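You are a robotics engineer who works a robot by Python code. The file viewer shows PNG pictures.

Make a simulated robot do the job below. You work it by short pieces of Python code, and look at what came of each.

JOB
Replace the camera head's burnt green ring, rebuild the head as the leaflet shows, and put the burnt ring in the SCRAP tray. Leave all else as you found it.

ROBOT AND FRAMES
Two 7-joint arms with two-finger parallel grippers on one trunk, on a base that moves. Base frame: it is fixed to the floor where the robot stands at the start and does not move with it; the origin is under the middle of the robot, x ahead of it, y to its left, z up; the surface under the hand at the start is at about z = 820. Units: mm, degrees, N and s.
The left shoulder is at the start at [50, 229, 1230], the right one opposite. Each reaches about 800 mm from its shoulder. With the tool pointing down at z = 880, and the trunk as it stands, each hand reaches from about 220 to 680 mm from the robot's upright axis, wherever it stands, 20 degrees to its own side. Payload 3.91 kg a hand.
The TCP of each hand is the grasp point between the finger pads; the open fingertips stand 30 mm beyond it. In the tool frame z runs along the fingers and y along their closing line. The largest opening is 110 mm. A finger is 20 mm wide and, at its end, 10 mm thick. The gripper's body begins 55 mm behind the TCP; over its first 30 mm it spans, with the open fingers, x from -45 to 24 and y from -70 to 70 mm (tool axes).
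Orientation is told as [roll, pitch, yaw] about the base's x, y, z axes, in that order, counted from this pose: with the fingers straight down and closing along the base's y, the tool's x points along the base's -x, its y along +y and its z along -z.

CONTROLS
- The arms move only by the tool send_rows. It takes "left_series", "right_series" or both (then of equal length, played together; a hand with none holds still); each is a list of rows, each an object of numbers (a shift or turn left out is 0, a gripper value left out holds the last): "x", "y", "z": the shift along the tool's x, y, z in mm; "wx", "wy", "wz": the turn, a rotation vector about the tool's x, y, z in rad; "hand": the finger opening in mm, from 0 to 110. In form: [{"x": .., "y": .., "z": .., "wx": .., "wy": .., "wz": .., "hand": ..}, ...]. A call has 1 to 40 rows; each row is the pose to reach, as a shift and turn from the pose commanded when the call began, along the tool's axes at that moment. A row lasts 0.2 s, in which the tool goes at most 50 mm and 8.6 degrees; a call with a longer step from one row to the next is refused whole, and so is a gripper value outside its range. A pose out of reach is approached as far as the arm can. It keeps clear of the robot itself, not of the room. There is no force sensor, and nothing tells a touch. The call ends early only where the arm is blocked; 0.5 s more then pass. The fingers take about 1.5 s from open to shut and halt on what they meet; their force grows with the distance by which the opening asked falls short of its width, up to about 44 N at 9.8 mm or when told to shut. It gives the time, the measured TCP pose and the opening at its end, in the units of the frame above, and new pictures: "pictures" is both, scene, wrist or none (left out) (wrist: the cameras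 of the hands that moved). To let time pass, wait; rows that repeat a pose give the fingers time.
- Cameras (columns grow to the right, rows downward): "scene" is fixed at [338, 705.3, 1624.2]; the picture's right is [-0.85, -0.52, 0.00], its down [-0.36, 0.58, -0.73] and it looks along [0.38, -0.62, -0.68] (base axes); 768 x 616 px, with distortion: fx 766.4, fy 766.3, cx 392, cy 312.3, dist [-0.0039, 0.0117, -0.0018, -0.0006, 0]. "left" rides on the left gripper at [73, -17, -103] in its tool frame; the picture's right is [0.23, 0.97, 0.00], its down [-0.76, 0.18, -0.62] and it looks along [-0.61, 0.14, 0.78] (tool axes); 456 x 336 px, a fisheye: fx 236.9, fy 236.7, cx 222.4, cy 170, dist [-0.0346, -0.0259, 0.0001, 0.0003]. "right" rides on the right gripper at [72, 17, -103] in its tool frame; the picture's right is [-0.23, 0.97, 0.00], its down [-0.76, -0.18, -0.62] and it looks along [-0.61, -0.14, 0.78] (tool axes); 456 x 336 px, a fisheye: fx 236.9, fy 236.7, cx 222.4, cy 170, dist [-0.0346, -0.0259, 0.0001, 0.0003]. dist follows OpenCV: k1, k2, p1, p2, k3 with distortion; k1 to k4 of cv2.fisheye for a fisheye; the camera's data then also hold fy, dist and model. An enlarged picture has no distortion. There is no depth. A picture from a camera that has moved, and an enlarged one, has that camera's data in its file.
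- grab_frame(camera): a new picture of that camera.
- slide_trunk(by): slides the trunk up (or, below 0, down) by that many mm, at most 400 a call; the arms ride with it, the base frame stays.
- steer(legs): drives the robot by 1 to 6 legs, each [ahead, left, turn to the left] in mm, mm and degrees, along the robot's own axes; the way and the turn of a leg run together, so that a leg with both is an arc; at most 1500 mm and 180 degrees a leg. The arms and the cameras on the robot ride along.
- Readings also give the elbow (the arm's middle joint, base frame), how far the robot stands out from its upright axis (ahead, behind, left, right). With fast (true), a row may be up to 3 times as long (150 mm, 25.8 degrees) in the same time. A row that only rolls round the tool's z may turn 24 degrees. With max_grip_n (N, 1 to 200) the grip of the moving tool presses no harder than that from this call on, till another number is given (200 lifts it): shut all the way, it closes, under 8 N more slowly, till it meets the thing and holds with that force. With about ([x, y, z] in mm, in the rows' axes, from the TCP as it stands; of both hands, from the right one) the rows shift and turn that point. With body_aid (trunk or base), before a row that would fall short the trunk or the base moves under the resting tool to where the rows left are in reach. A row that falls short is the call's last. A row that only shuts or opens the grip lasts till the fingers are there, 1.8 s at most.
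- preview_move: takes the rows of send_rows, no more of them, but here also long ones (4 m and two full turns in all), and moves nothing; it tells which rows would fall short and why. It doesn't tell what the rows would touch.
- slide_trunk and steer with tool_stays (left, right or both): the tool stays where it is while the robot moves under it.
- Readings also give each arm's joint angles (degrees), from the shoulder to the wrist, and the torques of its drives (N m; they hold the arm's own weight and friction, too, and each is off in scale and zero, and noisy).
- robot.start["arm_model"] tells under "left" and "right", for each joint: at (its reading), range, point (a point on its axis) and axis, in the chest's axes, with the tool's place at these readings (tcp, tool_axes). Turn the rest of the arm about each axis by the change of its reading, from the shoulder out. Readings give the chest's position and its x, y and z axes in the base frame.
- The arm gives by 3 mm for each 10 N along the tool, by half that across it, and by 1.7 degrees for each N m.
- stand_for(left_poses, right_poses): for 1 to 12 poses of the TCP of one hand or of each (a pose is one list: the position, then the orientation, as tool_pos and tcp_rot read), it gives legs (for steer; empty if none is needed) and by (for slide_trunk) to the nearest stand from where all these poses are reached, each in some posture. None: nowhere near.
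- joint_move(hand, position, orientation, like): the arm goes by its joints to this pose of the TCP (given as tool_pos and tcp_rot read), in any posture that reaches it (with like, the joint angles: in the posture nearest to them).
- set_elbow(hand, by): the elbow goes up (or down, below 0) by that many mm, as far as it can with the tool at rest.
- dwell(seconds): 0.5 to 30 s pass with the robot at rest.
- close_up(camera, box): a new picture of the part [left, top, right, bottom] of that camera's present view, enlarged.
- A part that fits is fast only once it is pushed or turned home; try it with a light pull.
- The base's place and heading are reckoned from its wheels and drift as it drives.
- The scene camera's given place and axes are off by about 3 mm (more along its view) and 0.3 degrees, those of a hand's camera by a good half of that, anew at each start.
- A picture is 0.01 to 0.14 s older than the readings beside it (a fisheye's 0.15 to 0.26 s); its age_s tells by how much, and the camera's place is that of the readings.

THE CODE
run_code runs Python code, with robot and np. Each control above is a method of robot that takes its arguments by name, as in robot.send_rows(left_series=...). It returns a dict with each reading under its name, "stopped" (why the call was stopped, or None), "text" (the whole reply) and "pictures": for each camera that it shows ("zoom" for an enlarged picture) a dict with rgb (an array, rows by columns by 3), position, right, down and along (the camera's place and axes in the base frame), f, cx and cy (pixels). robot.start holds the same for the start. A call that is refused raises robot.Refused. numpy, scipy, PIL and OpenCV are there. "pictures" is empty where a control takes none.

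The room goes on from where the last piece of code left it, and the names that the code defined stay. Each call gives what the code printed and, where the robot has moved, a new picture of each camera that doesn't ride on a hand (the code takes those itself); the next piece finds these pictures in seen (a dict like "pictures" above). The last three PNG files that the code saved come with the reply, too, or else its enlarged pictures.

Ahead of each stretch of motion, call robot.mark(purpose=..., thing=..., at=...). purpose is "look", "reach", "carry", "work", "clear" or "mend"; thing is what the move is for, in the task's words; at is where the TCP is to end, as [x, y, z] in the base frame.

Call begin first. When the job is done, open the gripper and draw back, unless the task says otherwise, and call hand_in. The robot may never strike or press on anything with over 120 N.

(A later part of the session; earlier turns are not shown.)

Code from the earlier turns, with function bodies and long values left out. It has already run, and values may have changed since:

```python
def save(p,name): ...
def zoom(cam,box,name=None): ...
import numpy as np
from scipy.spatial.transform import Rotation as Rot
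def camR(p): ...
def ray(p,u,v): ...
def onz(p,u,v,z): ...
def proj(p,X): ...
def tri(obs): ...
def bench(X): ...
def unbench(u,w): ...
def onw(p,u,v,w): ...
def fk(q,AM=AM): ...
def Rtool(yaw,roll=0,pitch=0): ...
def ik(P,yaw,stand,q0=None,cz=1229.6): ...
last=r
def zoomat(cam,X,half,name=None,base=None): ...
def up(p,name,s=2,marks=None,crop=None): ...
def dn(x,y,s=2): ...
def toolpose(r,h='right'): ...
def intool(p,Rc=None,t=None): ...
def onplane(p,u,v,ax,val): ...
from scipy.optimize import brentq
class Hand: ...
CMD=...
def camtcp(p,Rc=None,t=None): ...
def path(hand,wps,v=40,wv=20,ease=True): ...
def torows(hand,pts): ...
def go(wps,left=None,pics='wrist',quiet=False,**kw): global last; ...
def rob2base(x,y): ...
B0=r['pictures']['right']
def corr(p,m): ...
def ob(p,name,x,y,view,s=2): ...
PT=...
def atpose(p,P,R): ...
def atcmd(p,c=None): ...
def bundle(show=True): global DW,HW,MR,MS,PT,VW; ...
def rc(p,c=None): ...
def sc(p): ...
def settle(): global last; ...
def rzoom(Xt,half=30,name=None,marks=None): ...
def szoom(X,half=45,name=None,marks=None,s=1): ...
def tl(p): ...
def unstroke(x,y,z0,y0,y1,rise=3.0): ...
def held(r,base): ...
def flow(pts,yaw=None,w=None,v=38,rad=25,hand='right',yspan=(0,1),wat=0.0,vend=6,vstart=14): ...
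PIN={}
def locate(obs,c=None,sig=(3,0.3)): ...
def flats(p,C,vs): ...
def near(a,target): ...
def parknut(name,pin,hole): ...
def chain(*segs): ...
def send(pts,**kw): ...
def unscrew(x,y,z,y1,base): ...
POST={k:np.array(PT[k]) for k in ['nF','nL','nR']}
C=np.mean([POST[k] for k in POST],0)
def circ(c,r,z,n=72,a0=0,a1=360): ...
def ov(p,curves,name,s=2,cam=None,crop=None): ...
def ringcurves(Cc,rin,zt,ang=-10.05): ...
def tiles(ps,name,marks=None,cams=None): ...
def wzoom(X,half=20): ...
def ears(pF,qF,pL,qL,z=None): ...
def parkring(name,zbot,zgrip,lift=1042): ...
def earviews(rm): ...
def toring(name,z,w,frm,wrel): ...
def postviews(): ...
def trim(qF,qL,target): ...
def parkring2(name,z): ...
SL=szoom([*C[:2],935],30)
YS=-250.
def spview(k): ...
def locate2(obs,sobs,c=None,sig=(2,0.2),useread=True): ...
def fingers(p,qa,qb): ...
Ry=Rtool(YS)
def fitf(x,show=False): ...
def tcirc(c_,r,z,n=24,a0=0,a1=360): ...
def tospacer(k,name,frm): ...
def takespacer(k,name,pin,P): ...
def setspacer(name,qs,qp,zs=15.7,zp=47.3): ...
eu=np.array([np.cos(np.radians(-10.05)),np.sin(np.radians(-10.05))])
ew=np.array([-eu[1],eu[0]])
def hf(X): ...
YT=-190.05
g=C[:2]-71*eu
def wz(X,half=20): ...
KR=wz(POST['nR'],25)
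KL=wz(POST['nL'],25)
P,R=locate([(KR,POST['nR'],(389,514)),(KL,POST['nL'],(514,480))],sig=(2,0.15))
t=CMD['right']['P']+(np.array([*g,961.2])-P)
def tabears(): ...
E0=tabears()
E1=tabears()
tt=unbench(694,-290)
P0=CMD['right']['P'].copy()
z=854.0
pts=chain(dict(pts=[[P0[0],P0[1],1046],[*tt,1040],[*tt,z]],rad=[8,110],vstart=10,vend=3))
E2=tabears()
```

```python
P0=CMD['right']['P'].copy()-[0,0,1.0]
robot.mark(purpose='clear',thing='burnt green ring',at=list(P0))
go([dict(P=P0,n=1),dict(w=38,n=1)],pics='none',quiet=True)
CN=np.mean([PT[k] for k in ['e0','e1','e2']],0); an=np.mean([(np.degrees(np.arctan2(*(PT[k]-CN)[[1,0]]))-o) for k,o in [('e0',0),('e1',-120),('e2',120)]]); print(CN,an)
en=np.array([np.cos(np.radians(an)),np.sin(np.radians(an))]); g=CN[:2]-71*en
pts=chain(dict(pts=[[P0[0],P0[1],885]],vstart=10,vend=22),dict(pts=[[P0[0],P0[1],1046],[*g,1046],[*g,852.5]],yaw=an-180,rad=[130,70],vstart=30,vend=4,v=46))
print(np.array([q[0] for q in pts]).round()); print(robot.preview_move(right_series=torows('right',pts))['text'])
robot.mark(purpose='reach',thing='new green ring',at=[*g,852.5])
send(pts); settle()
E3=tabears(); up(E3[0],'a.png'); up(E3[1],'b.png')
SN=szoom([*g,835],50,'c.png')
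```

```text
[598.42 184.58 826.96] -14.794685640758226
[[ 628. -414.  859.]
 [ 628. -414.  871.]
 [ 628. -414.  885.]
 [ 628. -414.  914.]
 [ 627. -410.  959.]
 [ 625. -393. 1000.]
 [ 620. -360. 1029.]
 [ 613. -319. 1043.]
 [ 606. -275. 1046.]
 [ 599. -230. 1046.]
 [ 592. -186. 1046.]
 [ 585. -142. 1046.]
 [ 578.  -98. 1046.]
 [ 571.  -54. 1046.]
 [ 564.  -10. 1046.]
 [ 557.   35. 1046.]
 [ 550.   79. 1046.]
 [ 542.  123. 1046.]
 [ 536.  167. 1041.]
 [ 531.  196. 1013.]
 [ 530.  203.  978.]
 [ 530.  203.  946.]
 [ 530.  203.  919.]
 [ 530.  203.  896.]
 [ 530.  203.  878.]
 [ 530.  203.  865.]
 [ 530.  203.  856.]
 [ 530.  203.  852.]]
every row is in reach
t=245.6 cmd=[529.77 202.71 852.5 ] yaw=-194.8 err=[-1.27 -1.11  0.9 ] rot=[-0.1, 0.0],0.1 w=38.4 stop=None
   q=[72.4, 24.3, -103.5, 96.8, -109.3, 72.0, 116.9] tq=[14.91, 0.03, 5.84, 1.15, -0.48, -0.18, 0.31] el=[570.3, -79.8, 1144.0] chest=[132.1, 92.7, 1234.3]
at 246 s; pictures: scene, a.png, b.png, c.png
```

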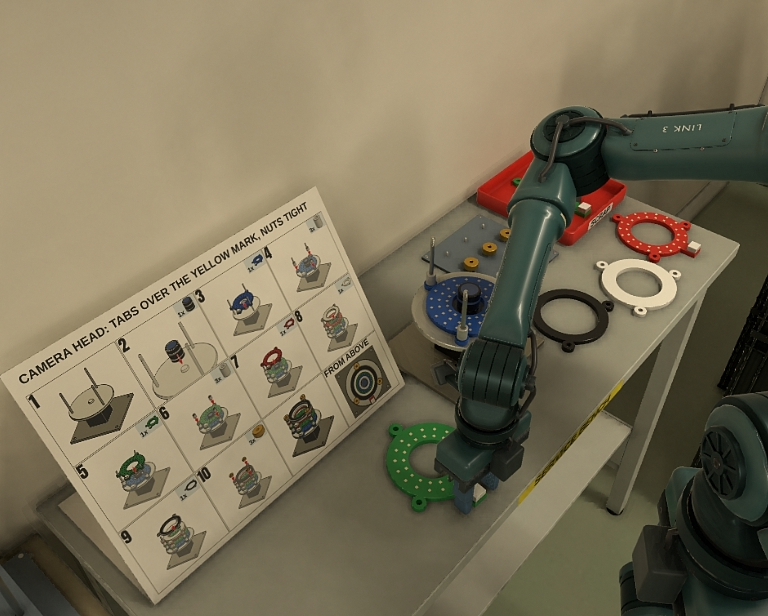

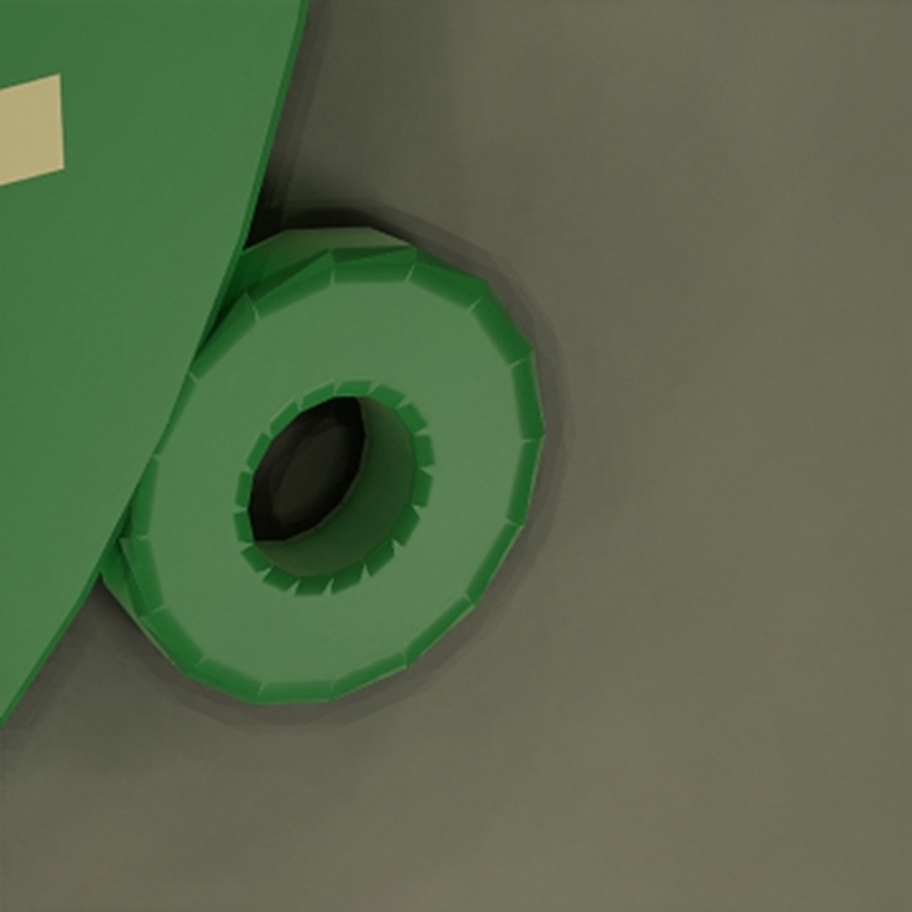

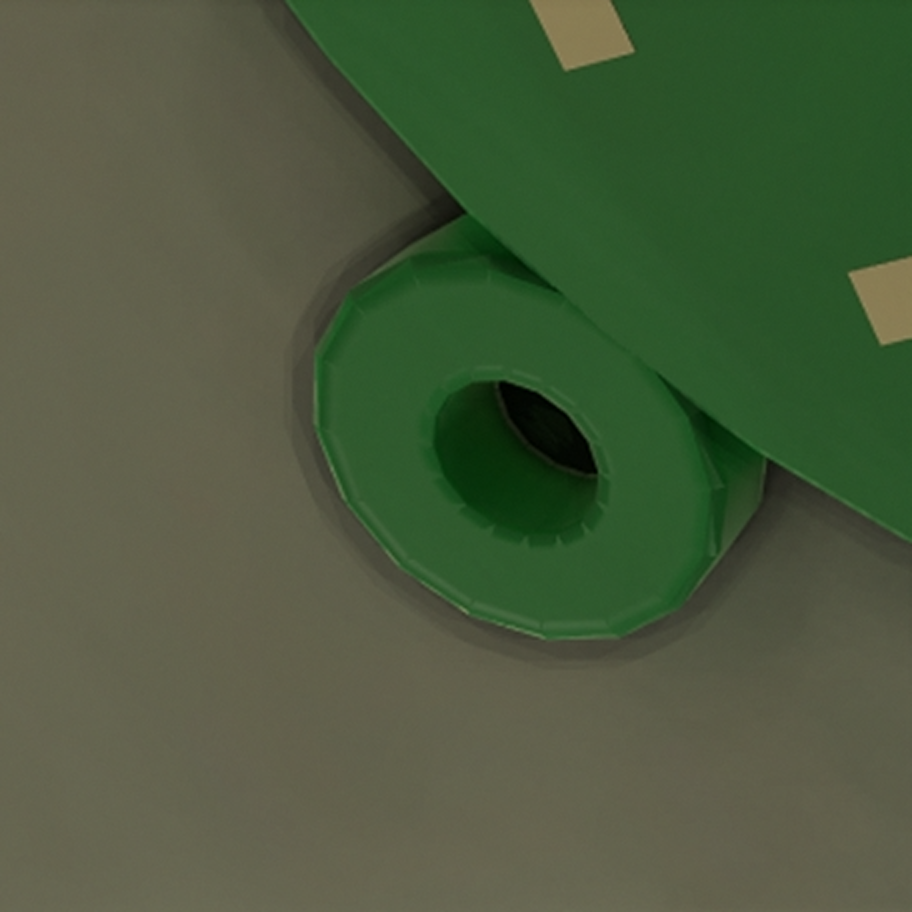

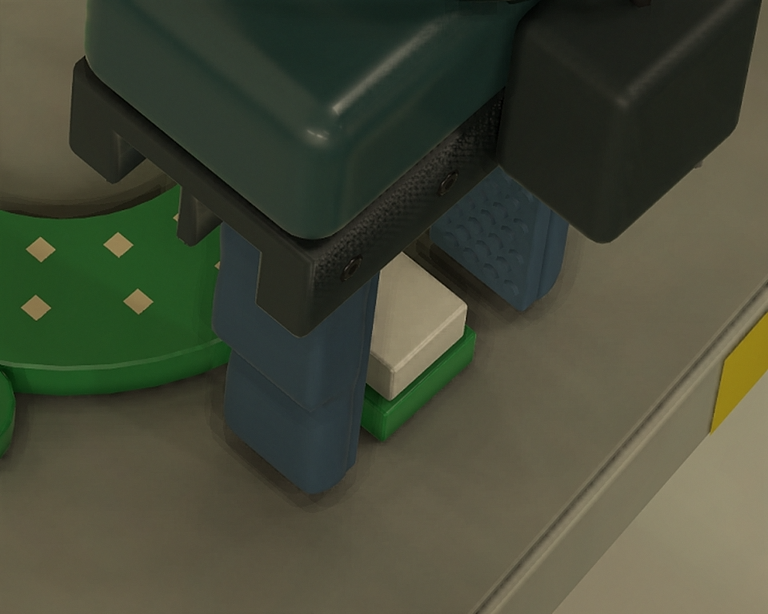

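```python
def tabpose(E,qa,qb,s=2):
    f=lambda z:(onplane(tl(E[0]),*dn(*qa,s),2,z),onplane(tl(E[1]),*dn(*qb,s),2,z))
    zz=brentq(lambda z:np.linalg.norm(f(z)[0]-f(z)[1])-114.32,0,70); a,b=f(zz)
    m=(a+b)/2; d=(a-b)/np.linalg.norm(a-b); n=np.array([d[1],-d[0],0]); c=m+33*n; ang=np.degrees(np.arctan2(n[1],n[0]))
    print('ears',a,b,'centre',c,'turn',round(ang,2),'tab',c-71*n); return c,ang
tabpose(E1,(190,280),(267,260),1)
c_,ang=tabpose(E3,(333,487),(517,456))
n=np.array([np.cos(np.radians(ang)),np.sin(np.radians(ang)),0]); d=c_-71*n-[0,0,23.8]
t=CMD['right']['P']+Rtool(CMD['right']['yaw'])@d; print(t)
robot.mark(purpose='reach',thing='new green ring',at=list(t))
go([dict(P=t,yaw=CMD['right']['yaw']-ang,w=30,n=1),dict(w=0,n=1)],pics='none')
gh=C[:2]-71*eu
ZH=993.4+3.5+31.8
robot.mark(purpose='carry',thing='new green ring',at=[*gh,961.4])
pts=chain(dict(pts=[[t[0],t[1],1052],[*gh,1052],[*gh,ZH]],yaw=YT,rad=[40,12],vstart=6,vend=3))
print(np.array([q[0] for q in pts]).round())
send(pts); settle()
E4=tabears(); up(E4[0],'a.png'); up(E4[1],'b.png')
SK2=szoom([*C[:2],995],65,'c.png')
```

```text
ears [37.46 57.19 23.34] [ 37.98 -57.13  23.34] centre [70.72  0.18 23.34] turn 0.26 tab [-0.28 -0.14 23.34]
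ears [40.15 56.07 26.73] [ 40.11 -58.25  26.73] centre [73.13 -1.11 26.73] turn -0.02 tab [ 2.13 -1.08 26.73]
[532.11 203.21 849.57]
t=246.8 cmd=[532.11 203.21 849.57] yaw=-194.8 err=[-0.61 -0.11  2.03] rot=[0.0, -0.1],0.1 w=21.1 stop=None
   q=[72.3, 24.1, -103.4, 95.9, -109.1, 71.8, 116.2] tq=[14.62, -0.26, 5.5, 0.76, -0.6, -0.21, 0.28] el=[570.0, -79.4, 1140.5] chest=[131.8, 92.6, 1234.4]
[[ 532.  203.  855.]
 [ 532.  203.  865.]
 [ 532.  203.  880.]
 [ 532.  203.  898.]
 [ 532.  203.  922.]
 [ 532.  203.  949.]
 [ 532.  203.  982.]
 [ 532.  203. 1017.]
 [ 536.  188. 1047.]
 [ 545.  155. 1052.]
 [ 553.  123. 1052.]
 [ 560.   95. 1052.]
 [ 567.   69. 1052.]
 [ 573.   47. 1052.]
 [ 578.   28. 1052.]
 [ 582.   13. 1052.]
 [ 584.    2. 1047.]
 [ 585.    1. 1038.]
 [ 585.    1. 1031.]
 [ 585.    1. 1029.]]
t=251.3 cmd=[ 584.64    0.96 1028.7 ] yaw=-190.1 err=[-0.34 -2.06  0.9 ] rot=[-0.1, 0.1],-0.0 w=21.1 stop=None
   q=[90.2, 67.8, -92.9, 123.2, -91.6, 87.6, 90.1] tq=[11.62, -0.48, 6.45, -0.73, -0.4, -0.14, 0.24] el=[512.9, -294.7, 1230.9] chest=[132.0, 93.3, 1231.6]
at 252 s; pictures: scene, a.png, b.png, c.png
```

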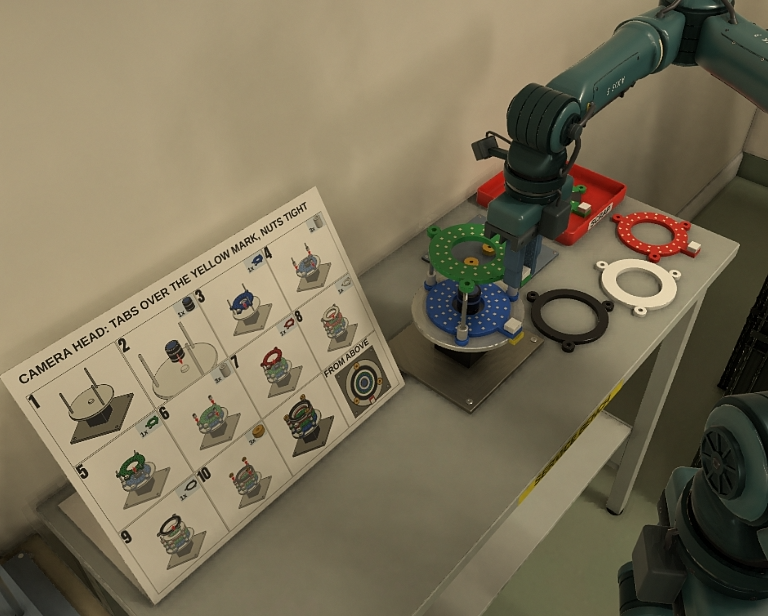

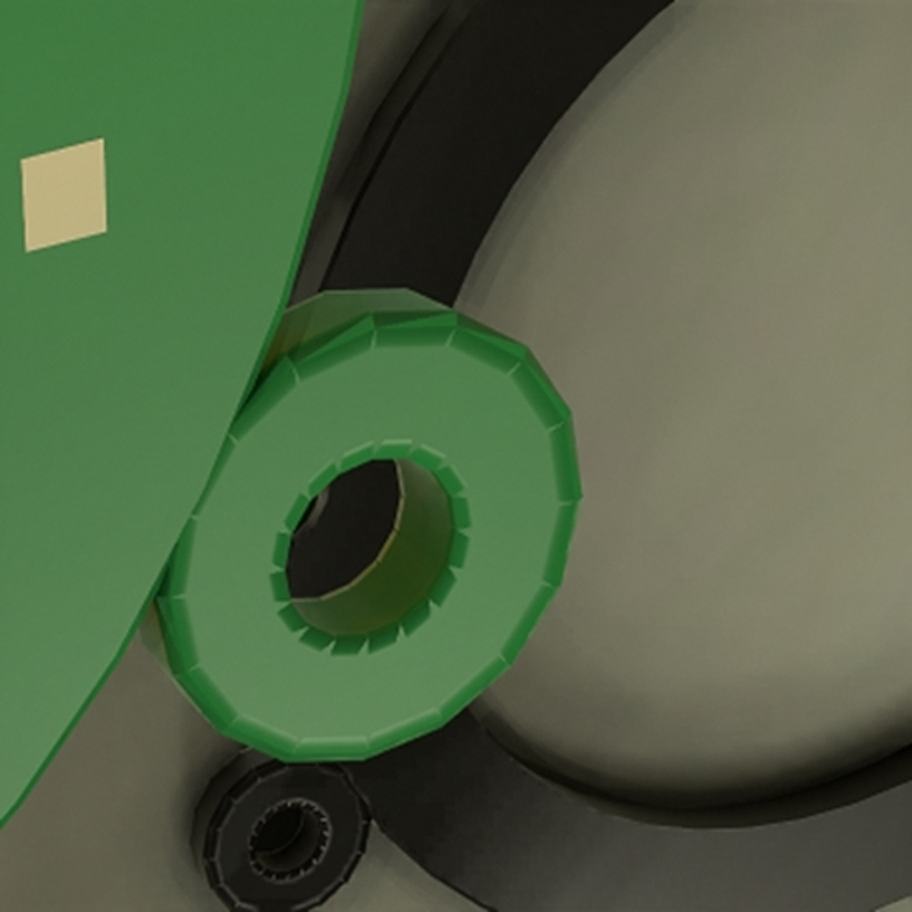

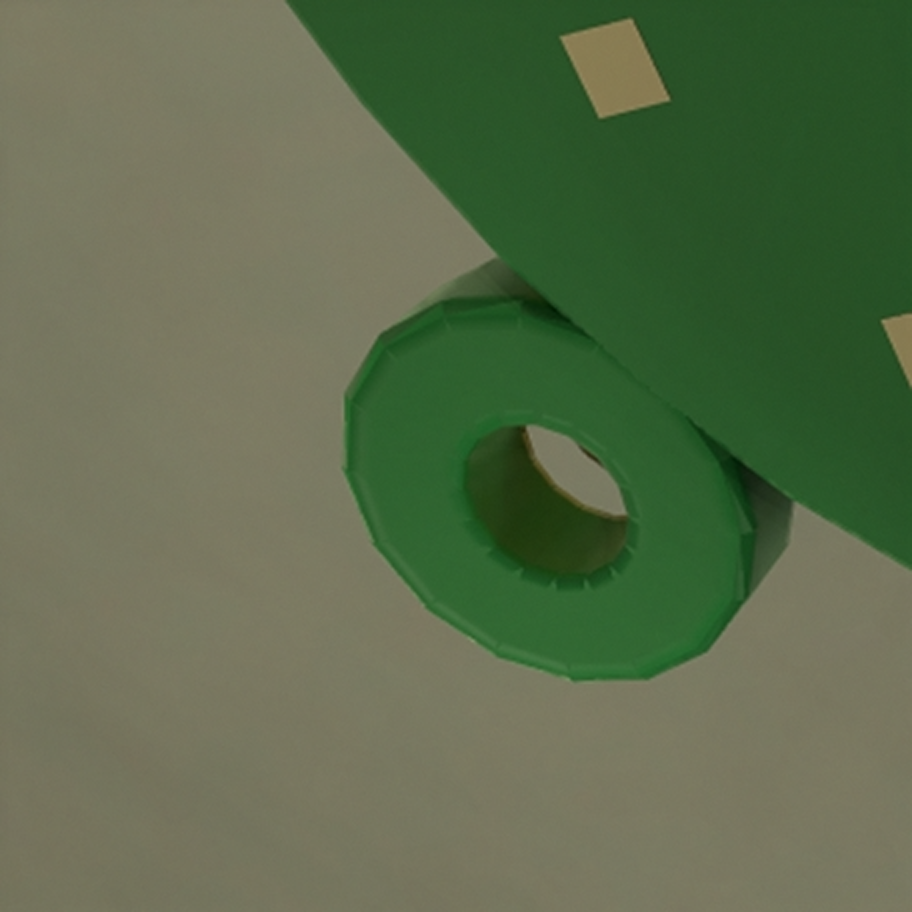

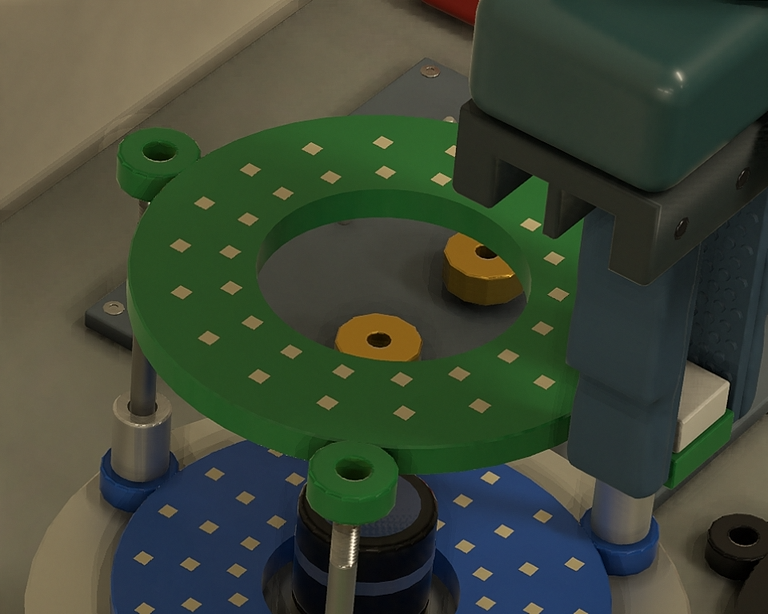

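```python
cg,ag=tabpose(E4,(370,547),(547,500))
SK_ring=SK2
print('lens by scene',[onz(sc(SL),390.5,283.5,z) for z in (937.6,938.2)],C)
print('lens by hand',onz(rc(E0[2],dict(P=np.array([*gh,961.2]),yaw=YT)),228,325,938))
LZ=wzoom([*C[:2],938],30); up(LZ,'a.png',marks=proj(rc(LZ),np.r_[circ(C,12,938,24),[[*C[:2],938]]]))
SFe=szoom(POST['nF']+[0,0,5],22,'b.png',[POST['nF']]); SLe=szoom(POST['nL']+[0,0,5],22,'c.png',[POST['nL']])
```

```text
ears [37.65 57.26 25.12] [ 38.27 -57.05  25.12] centre [70.96  0.28 25.12] turn 0.31 tab [-0.04 -0.1  25.12]
lens by scene [array([654.64, -12.09, 937.6 ]), array([654.37, -11.46, 938.2 ])] [654.55 -11.43 993.32]
lens by hand [654.92 -11.44 938.  ]
at 252 s; pictures: a.png, b.png, c.png
```

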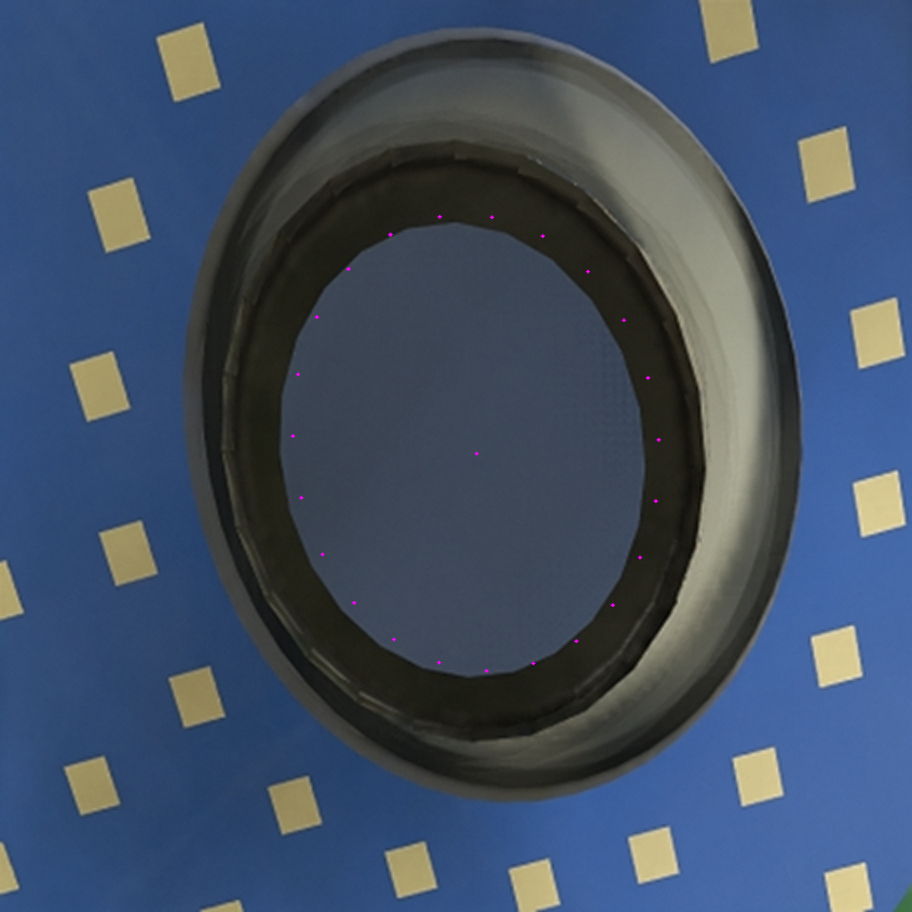

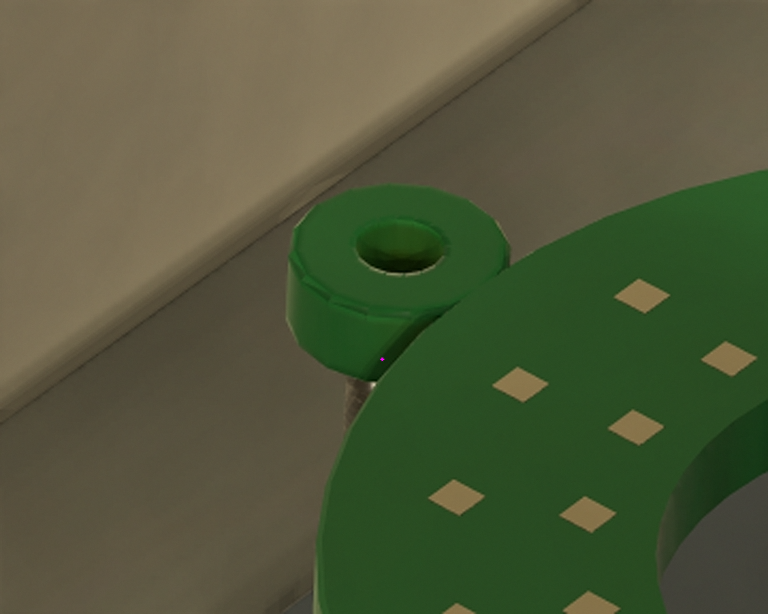

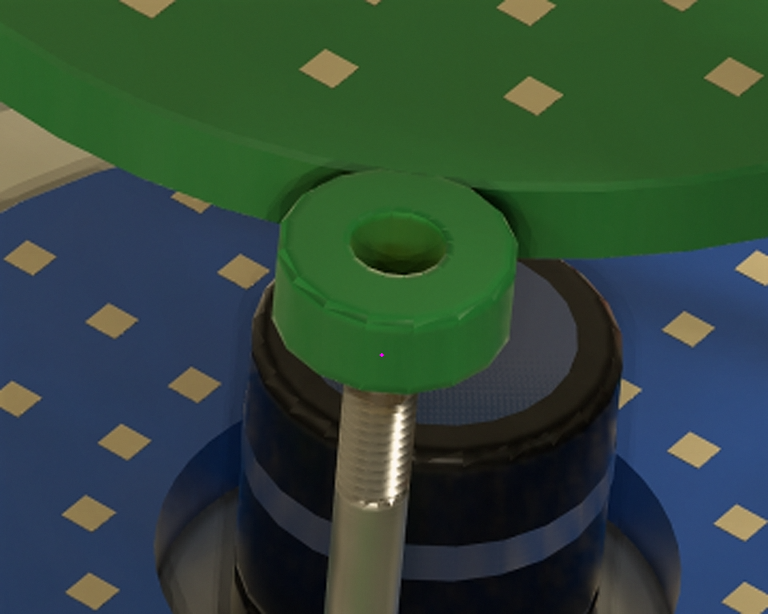

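```python
LENS=np.array([654.65,-11.45,938.1])
def holes_tool(c,ang,first=0):
    return [c+66*np.array([np.cos(np.radians(ang+first+k)),np.sin(np.radians(ang+first+k)),0]) for k in (0,-120,120)]  # far, left, right
Ht=holes_tool(cg,ag); print(Ht)
P,R=locate2([(LZ,LENS,(462,460))],[(SFe,Ht[0],(401,245)),(SLe,Ht[1],(398,242))],sig=(2,0.15),useread=False)
def miss(P,R,Ht):
    Hw=np.array([P+R@h for h in Ht]); Pw=np.array([POST[k] for k in ['nF','nL','nR']]); D=Pw-Hw
    a=Hw[:,:2]-Hw[:,:2].mean(0); b=Pw[:,:2]-Pw[:,:2].mean(0)
    th=np.arctan2((a[:,0]*b[:,1]-a[:,1]*b[:,0]).sum(),(a*b).sum())
    Rz=Rot.from_euler('z',th).as_matrix(); newP=Rz@(P-Hw.mean(0))+Pw.mean(0)
    print('post minus hole',D,'turn',round(np.degrees(th),2),'TCP shift',(newP-P)[:2],'gap',Hw[:,2]-8-Pw[:,2])
    return (newP-P)[:2],np.degrees(th)
sh,th=miss(P,R,Ht)
```

```text
[array([136.96,   0.64,  25.12]), array([ 38.27, -57.05,  25.12]), array([37.65, 57.26, 25.12])]
offset [-0.15 -1.15  0.53] read [-0.24 -1.96  1.  ] rot [ 0.02 -0.09 -0.  ] res/sig [0.48 0.56 0.47]
post minus hole [[  0.24   1.77 -11.08]
 [ -0.14   1.29 -10.82]
 [  0.49   1.2  -10.8 ]] turn 0.31 TCP shift [0.13 1.04] gap [3.08 2.82 2.8 ]
at 252 s; pictures: none, as the robot has not moved
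```

```python
t=CMD['right']['P']+[*sh,0]; yw=CMD['right']['yaw']+th
robot.mark(purpose='carry',thing='new green ring',at=[t[0],t[1],961.5])
go([dict(P=t-[0,0,0.7],yaw=yw,n=1),dict(P=t-[0,0,5],n=2),dict(P=t-[0,0,14],n=2)],pics='none'); settle()
print(last['right_joint torques'])
E5=tabears(); up(E5[0],'a.png'); up(E5[1],'b.png')
SK2=szoom([*C[:2],985],65,'c.png')
```

```text
t=253.0 cmd=[ 584.77    2.   1014.7 ] yaw=-189.7 err=[ 1.23 -0.6   0.1 ] rot=[-0.1, 0.1],0.1 w=21.1 stop=None
   q=[88.3, 67.3, -93.7, 122.7, -93.4, 85.9, 89.7] tq=[11.91, -0.52, 6.21, -0.27, -0.54, -0.15, 0.31] el=[512.3, -291.2, 1228.5] chest=[132.1, 93.3, 1231.6]
[12.29, 0.08, 6.41, -0.18, -0.43, -0.2, 0.24]
at 254 s; pictures: scene, a.png, b.png, c.png
```

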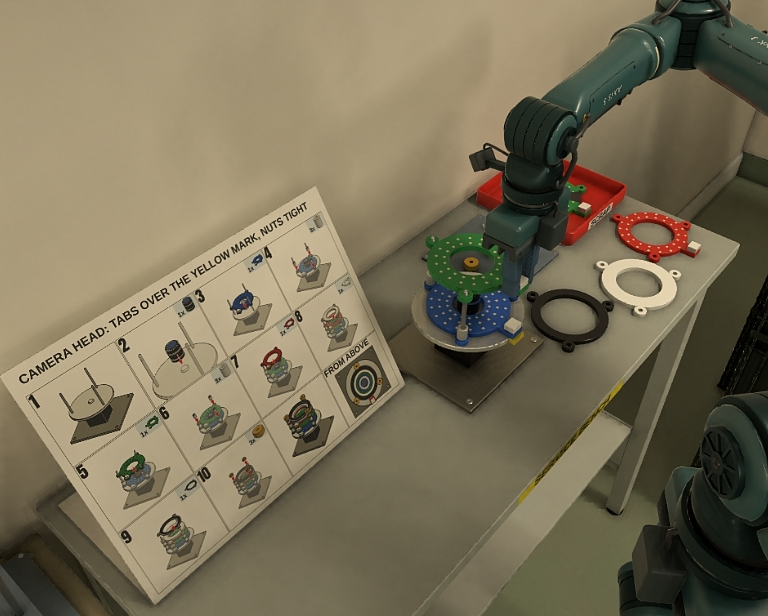

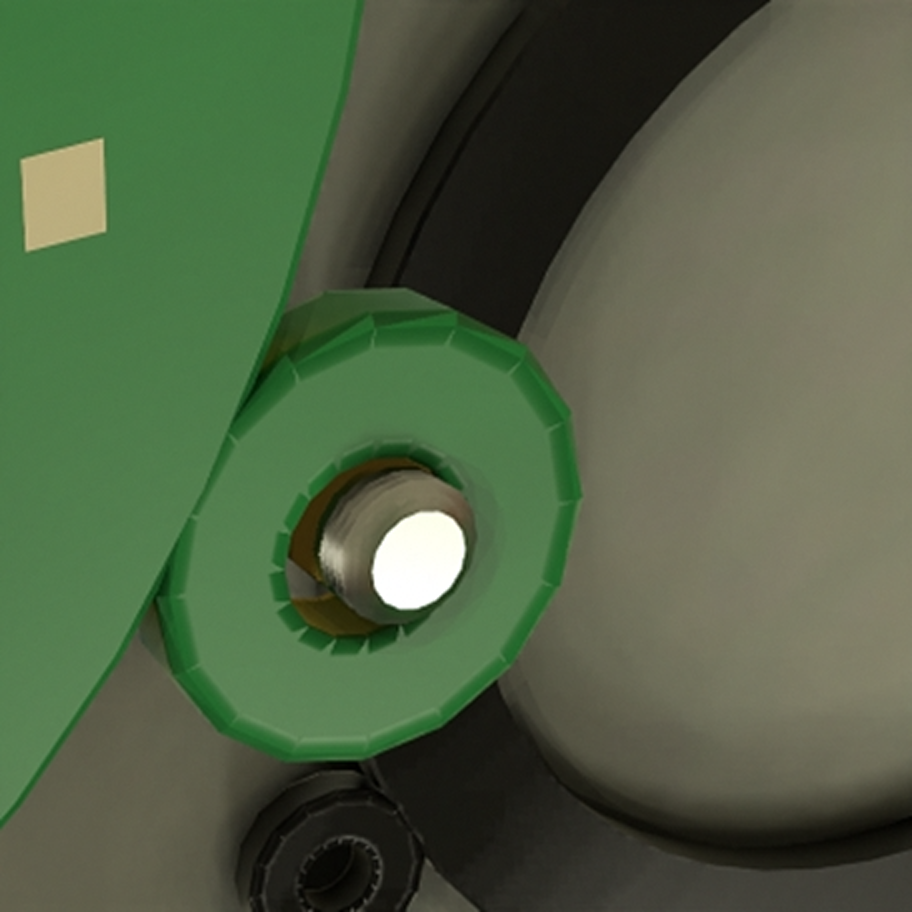

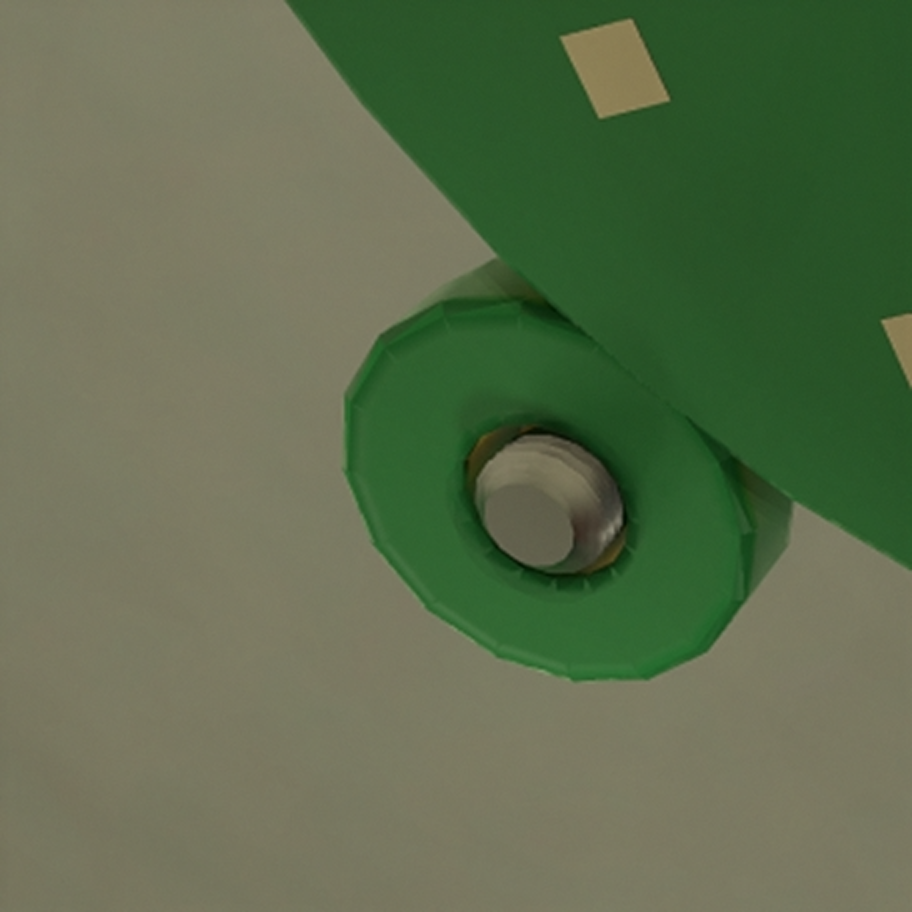

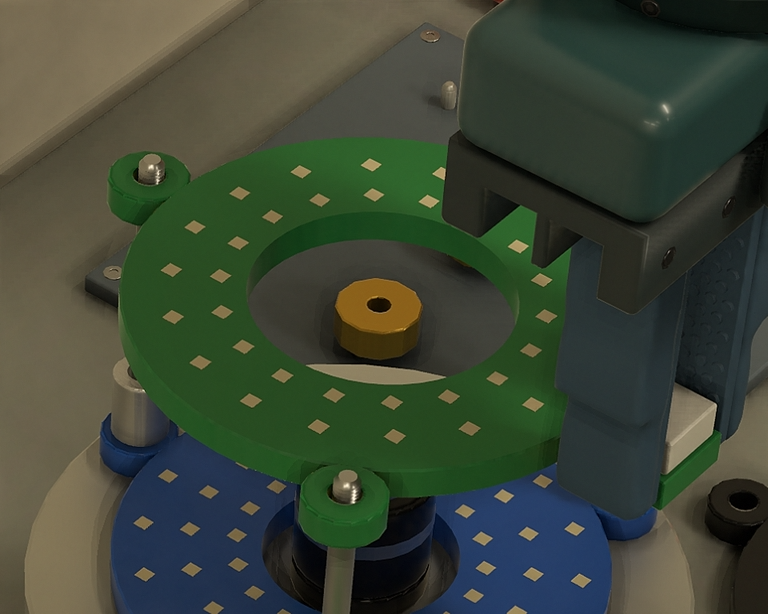

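```python
t=CMD['right']['P']+Rtool(CMD['right']['yaw'])@np.array([0,0.6,0]); t[2]=961.6
send(chain(dict(pts=[t],v=12,vstart=6,vend=3))); settle()
print(last['right_joint torques'])
E5=tabears(); tiles([E5[0],E5[1],E0[0],E0[1]],'a.png')
SK2=szoom([*C[:2],950],65); ov(SK2,[circ(C,58,937.6,60),circ(C,30,937.6,40)],'c.png',cam=sc(SK2),s=1)
```

```text
t=255.2 cmd=[584.67   1.41 961.6 ] yaw=-189.7 err=[ 1.03 -1.61  1.7 ] rot=[0.0, 0.0],0.1 w=21.1 stop=None
   q=[82.0, 66.4, -96.6, 120.8, -100.0, 79.7, 89.7] tq=[12.1, 0.38, 6.3, 0.1, -0.43, -0.08, 0.26] el=[517.8, -287.5, 1211.5] chest=[132.0, 93.3, 1231.6]
[12.39, 0.97, 6.36, 0.43, -0.49, -0.14, 0.28]
at 256 s; pictures: scene, a.png, c.png
```

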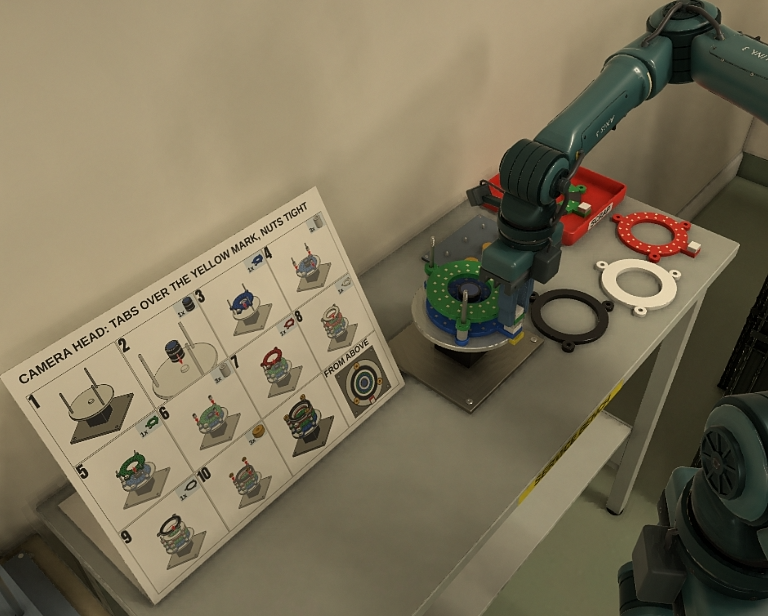

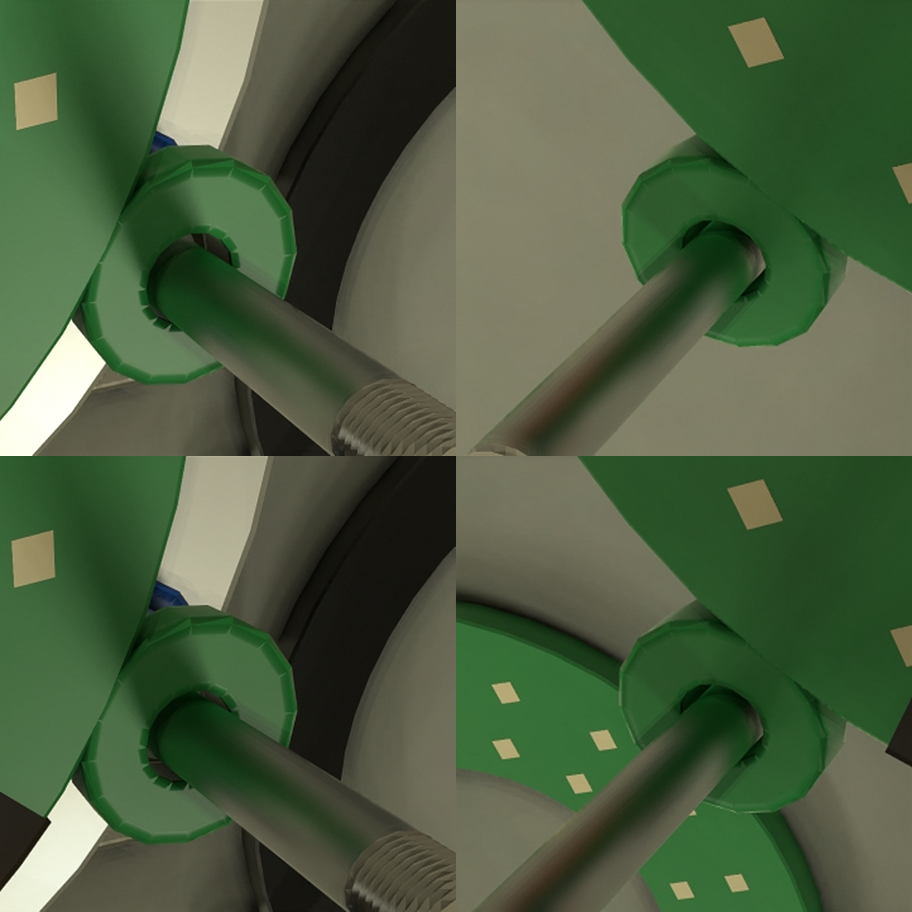

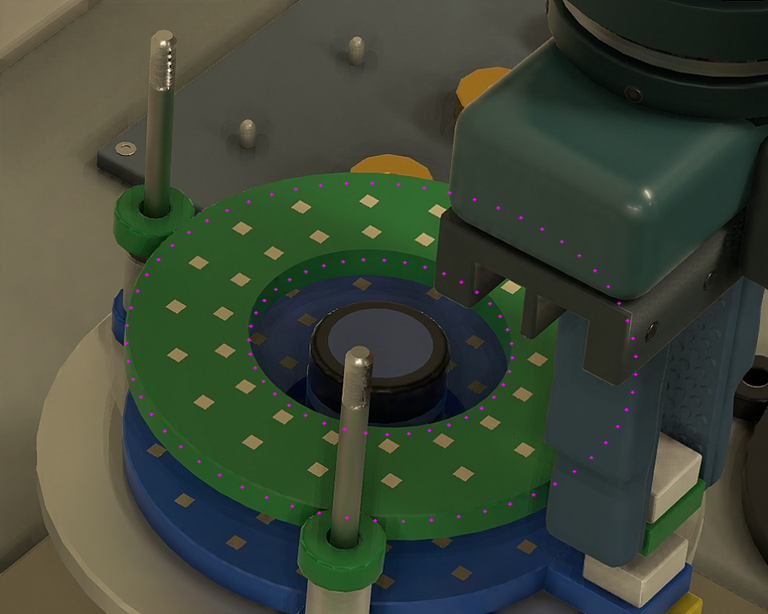

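```python
a=szoom([*POST['nF'][:2],925],25); ov(a,[circ(POST['nF'],9.3,937.6,20),circ(POST['nF'],7,929.6,16,30,200),circ(POST['nF'],7,911.6,16,30,200)],'a.png',cam=sc(a),s=1)
b=szoom([*POST['nL'][:2],925],25); ov(b,[circ(POST['nL'],9.3,937.6,20),circ(POST['nL'],7,929.6,16,30,200),circ(POST['nL'],7,911.6,16,30,200)],'b.png',cam=sc(b),s=1)
K_n=rzoom([0,0,24],45,'c.png')
```

```text
at 256 s; pictures: a.png, b.png, c.png
```

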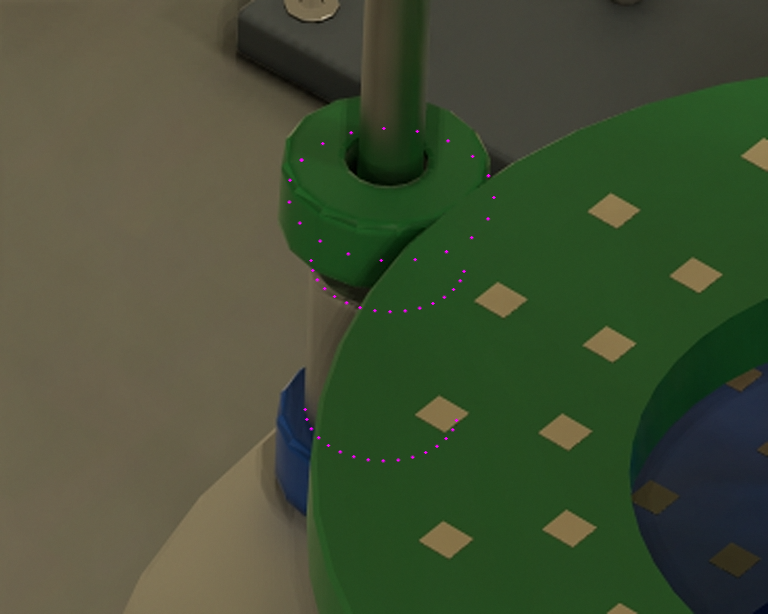

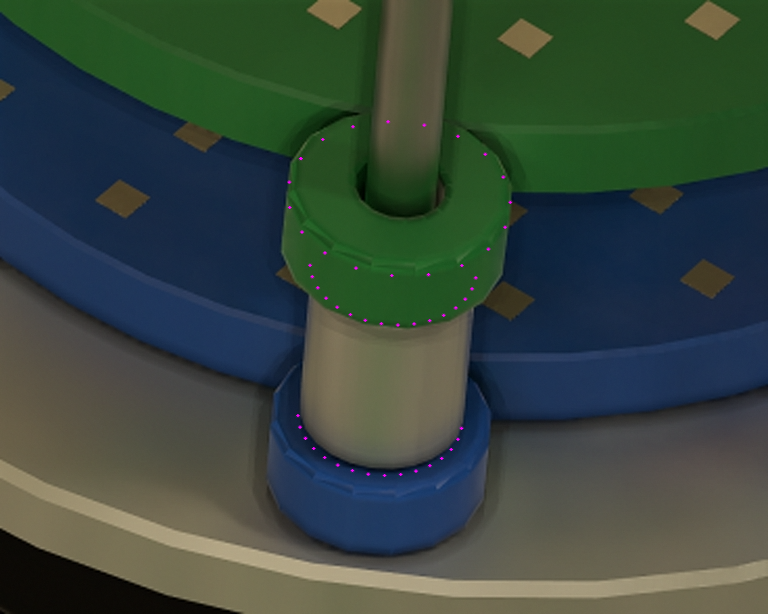

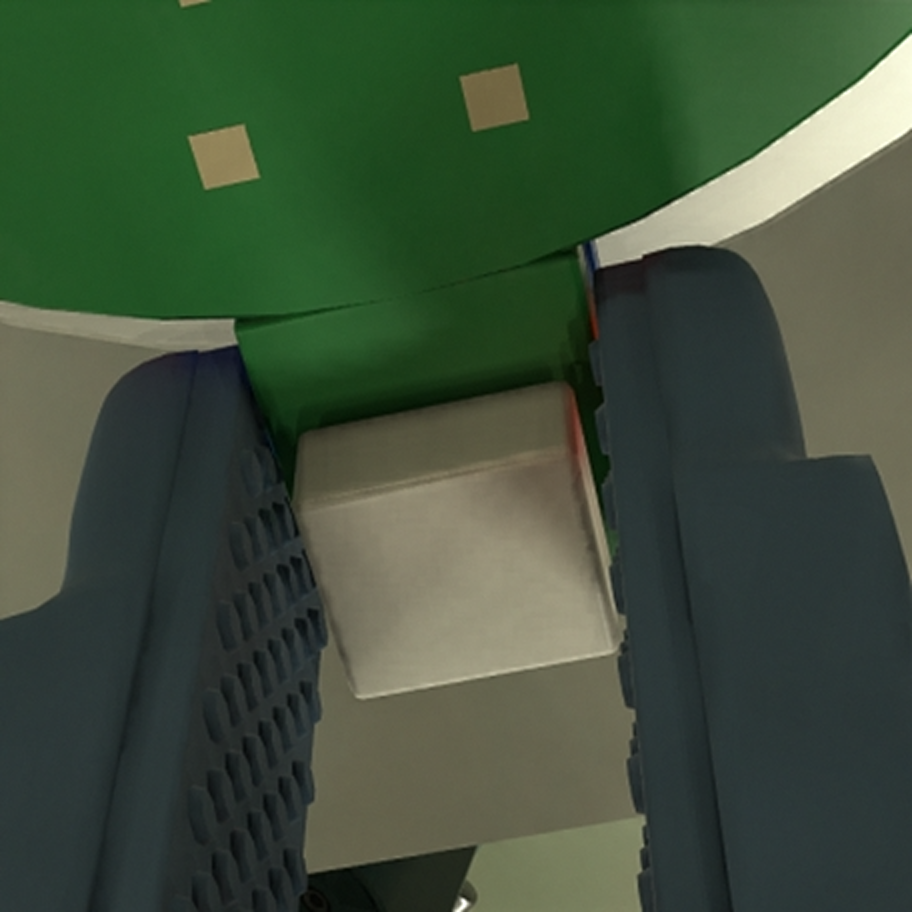

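```python
P0=CMD['right']['P'].copy()-[0,0,1.0]
robot.mark(purpose='clear',thing='new green ring',at=list(P0))
go([dict(P=P0,n=1),dict(w=36,n=1)],pics='none',quiet=True)
def topin(name,pin,z=857.8,up=1046,w=26,yaw=YS):
    P0=CMD['right']['P'].copy(); p=PIN[pin]
    pts=chain(dict(pts=[[P0[0],P0[1],1028]],vstart=8,vend=30,v=30),dict(pts=[[P0[0],P0[1],up],[*p,up],[*p,z]],yaw=yaw,w=w,rad=[16,42],vstart=25,vend=4,yspan=(0,0.6)))
    robot.mark(purpose='reach',thing=name,at=[*p,z])
    send(pts); settle()
topin('third spacer',(0,0))
V=rzoom([0,0,25],34,'a.png',[[*PIN[(0,0)],842.2]])
SK2=szoom([*C[:2],950],65); ov(SK2,[circ(C,58,937.6,60),circ(C,30,937.6,40)],'c.png',cam=sc(SK2),s=1)
```

```text
t=260.5 cmd=[ 673.85 -167.32  857.8 ] yaw=-250.0 err=[ 1.25 -0.88 -0.9 ] rot=[-0.1, 0.0],0.1 w=26.3 stop=None
   q=[75.6, 76.8, -107.1, 93.3, -95.7, 59.1, 113.1] tq=[9.96, 1.99, 5.69, -0.64, -0.3, -0.21, 0.24] el=[475.2, -330.2, 1204.7] chest=[131.9, 93.3, 1231.1]
at 261 s; pictures: scene, a.png, c.png
```

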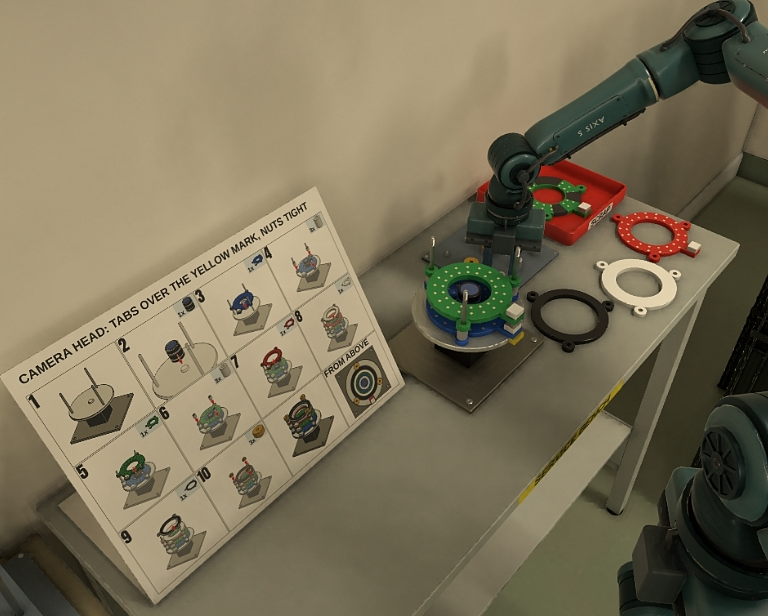

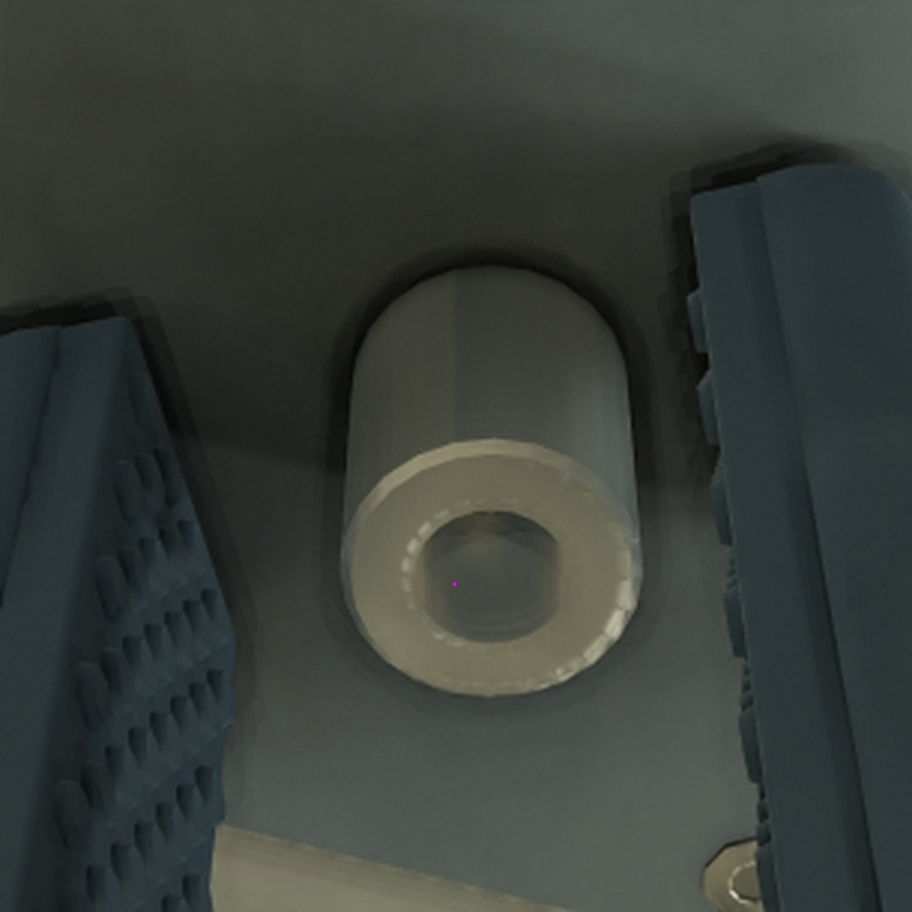

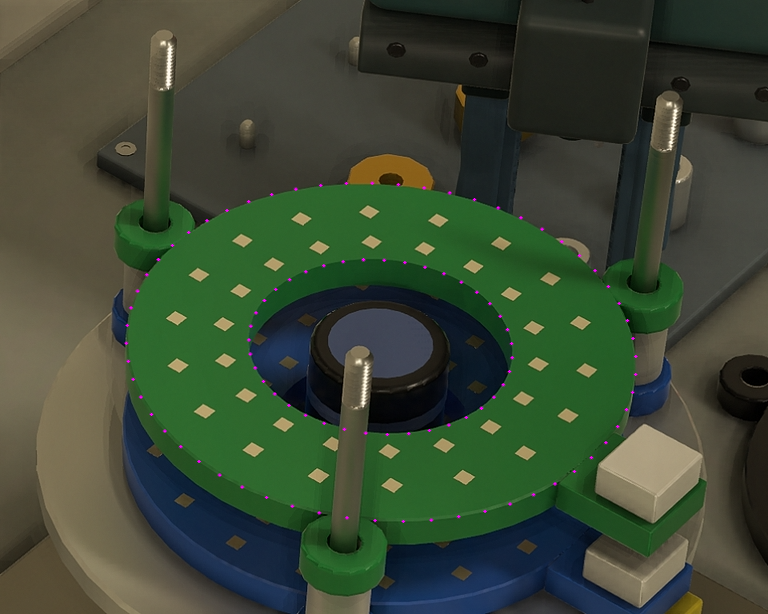

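```python
def fetchspacer(name,k,q,zs=15.3):
    s=onplane(tl(V),*dn(*q),2,zs); s[2]=0; print(s)
    t=CMD['right']['P']+Ry@s
    robot.mark(purpose='reach',thing=name,at=list(t))
    go([dict(P=t,w=21,n=1),dict(w=0,n=1)],pics='none')
    X=POST[k]; zh=993.4+5.5+zs+18
    robot.mark(purpose='carry',thing=name,at=[X[0],X[1],971])
    send(chain(dict(pts=[[t[0],t[1],1054],[X[0],X[1],1054],[X[0],X[1],zh]],rad=[36,12],vstart=6,vend=3))); settle()
    return hoverviews(k)
def hoverviews(k):
    a=rzoom([0,0,45],46); ov(a,[circ(POST[k],9.3,937.6,24),circ(POST[k],2.05,993.4,8)],'a.png',cam=rc(a))
    b=szoom(POST[k]+[0,0,12],25,'b.png',[POST[k]]); return a,b
V,SV=fetchspacer('third spacer','nL',(491,577))
```

```text
[0.14 1.78 0.  ]
t=261.6 cmd=[ 672.23 -168.07  857.8 ] yaw=-250.0 err=[ 0.17  0.77 -0.5 ] rot=[-0.1, 0.0],0.0 w=12.3 stop=None
   q=[75.5, 77.1, -107.1, 93.8, -95.9, 59.1, 113.3] tq=[10.21, 2.0, 5.56, -0.79, -0.44, -0.09, 0.23] el=[472.6, -328.9, 1203.7] chest=[131.8, 93.4, 1231.1]
t=265.9 cmd=[ 632.03   50.61 1032.2 ] yaw=-250.0 err=[-0.93 -1.11 -0.4 ] rot=[-0.1, 0.0],0.0 w=12.2 stop=None
   q=[89.5, 56.1, -91.5, 109.0, -90.9, 88.2, 147.5] tq=[13.51, 0.26, 6.33, -0.54, -0.44, -0.2, 0.25] el=[548.3, -238.9, 1234.4] chest=[133.5, 93.1, 1232.7]
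at 266 s; pictures: scene, a.png, b.png
```

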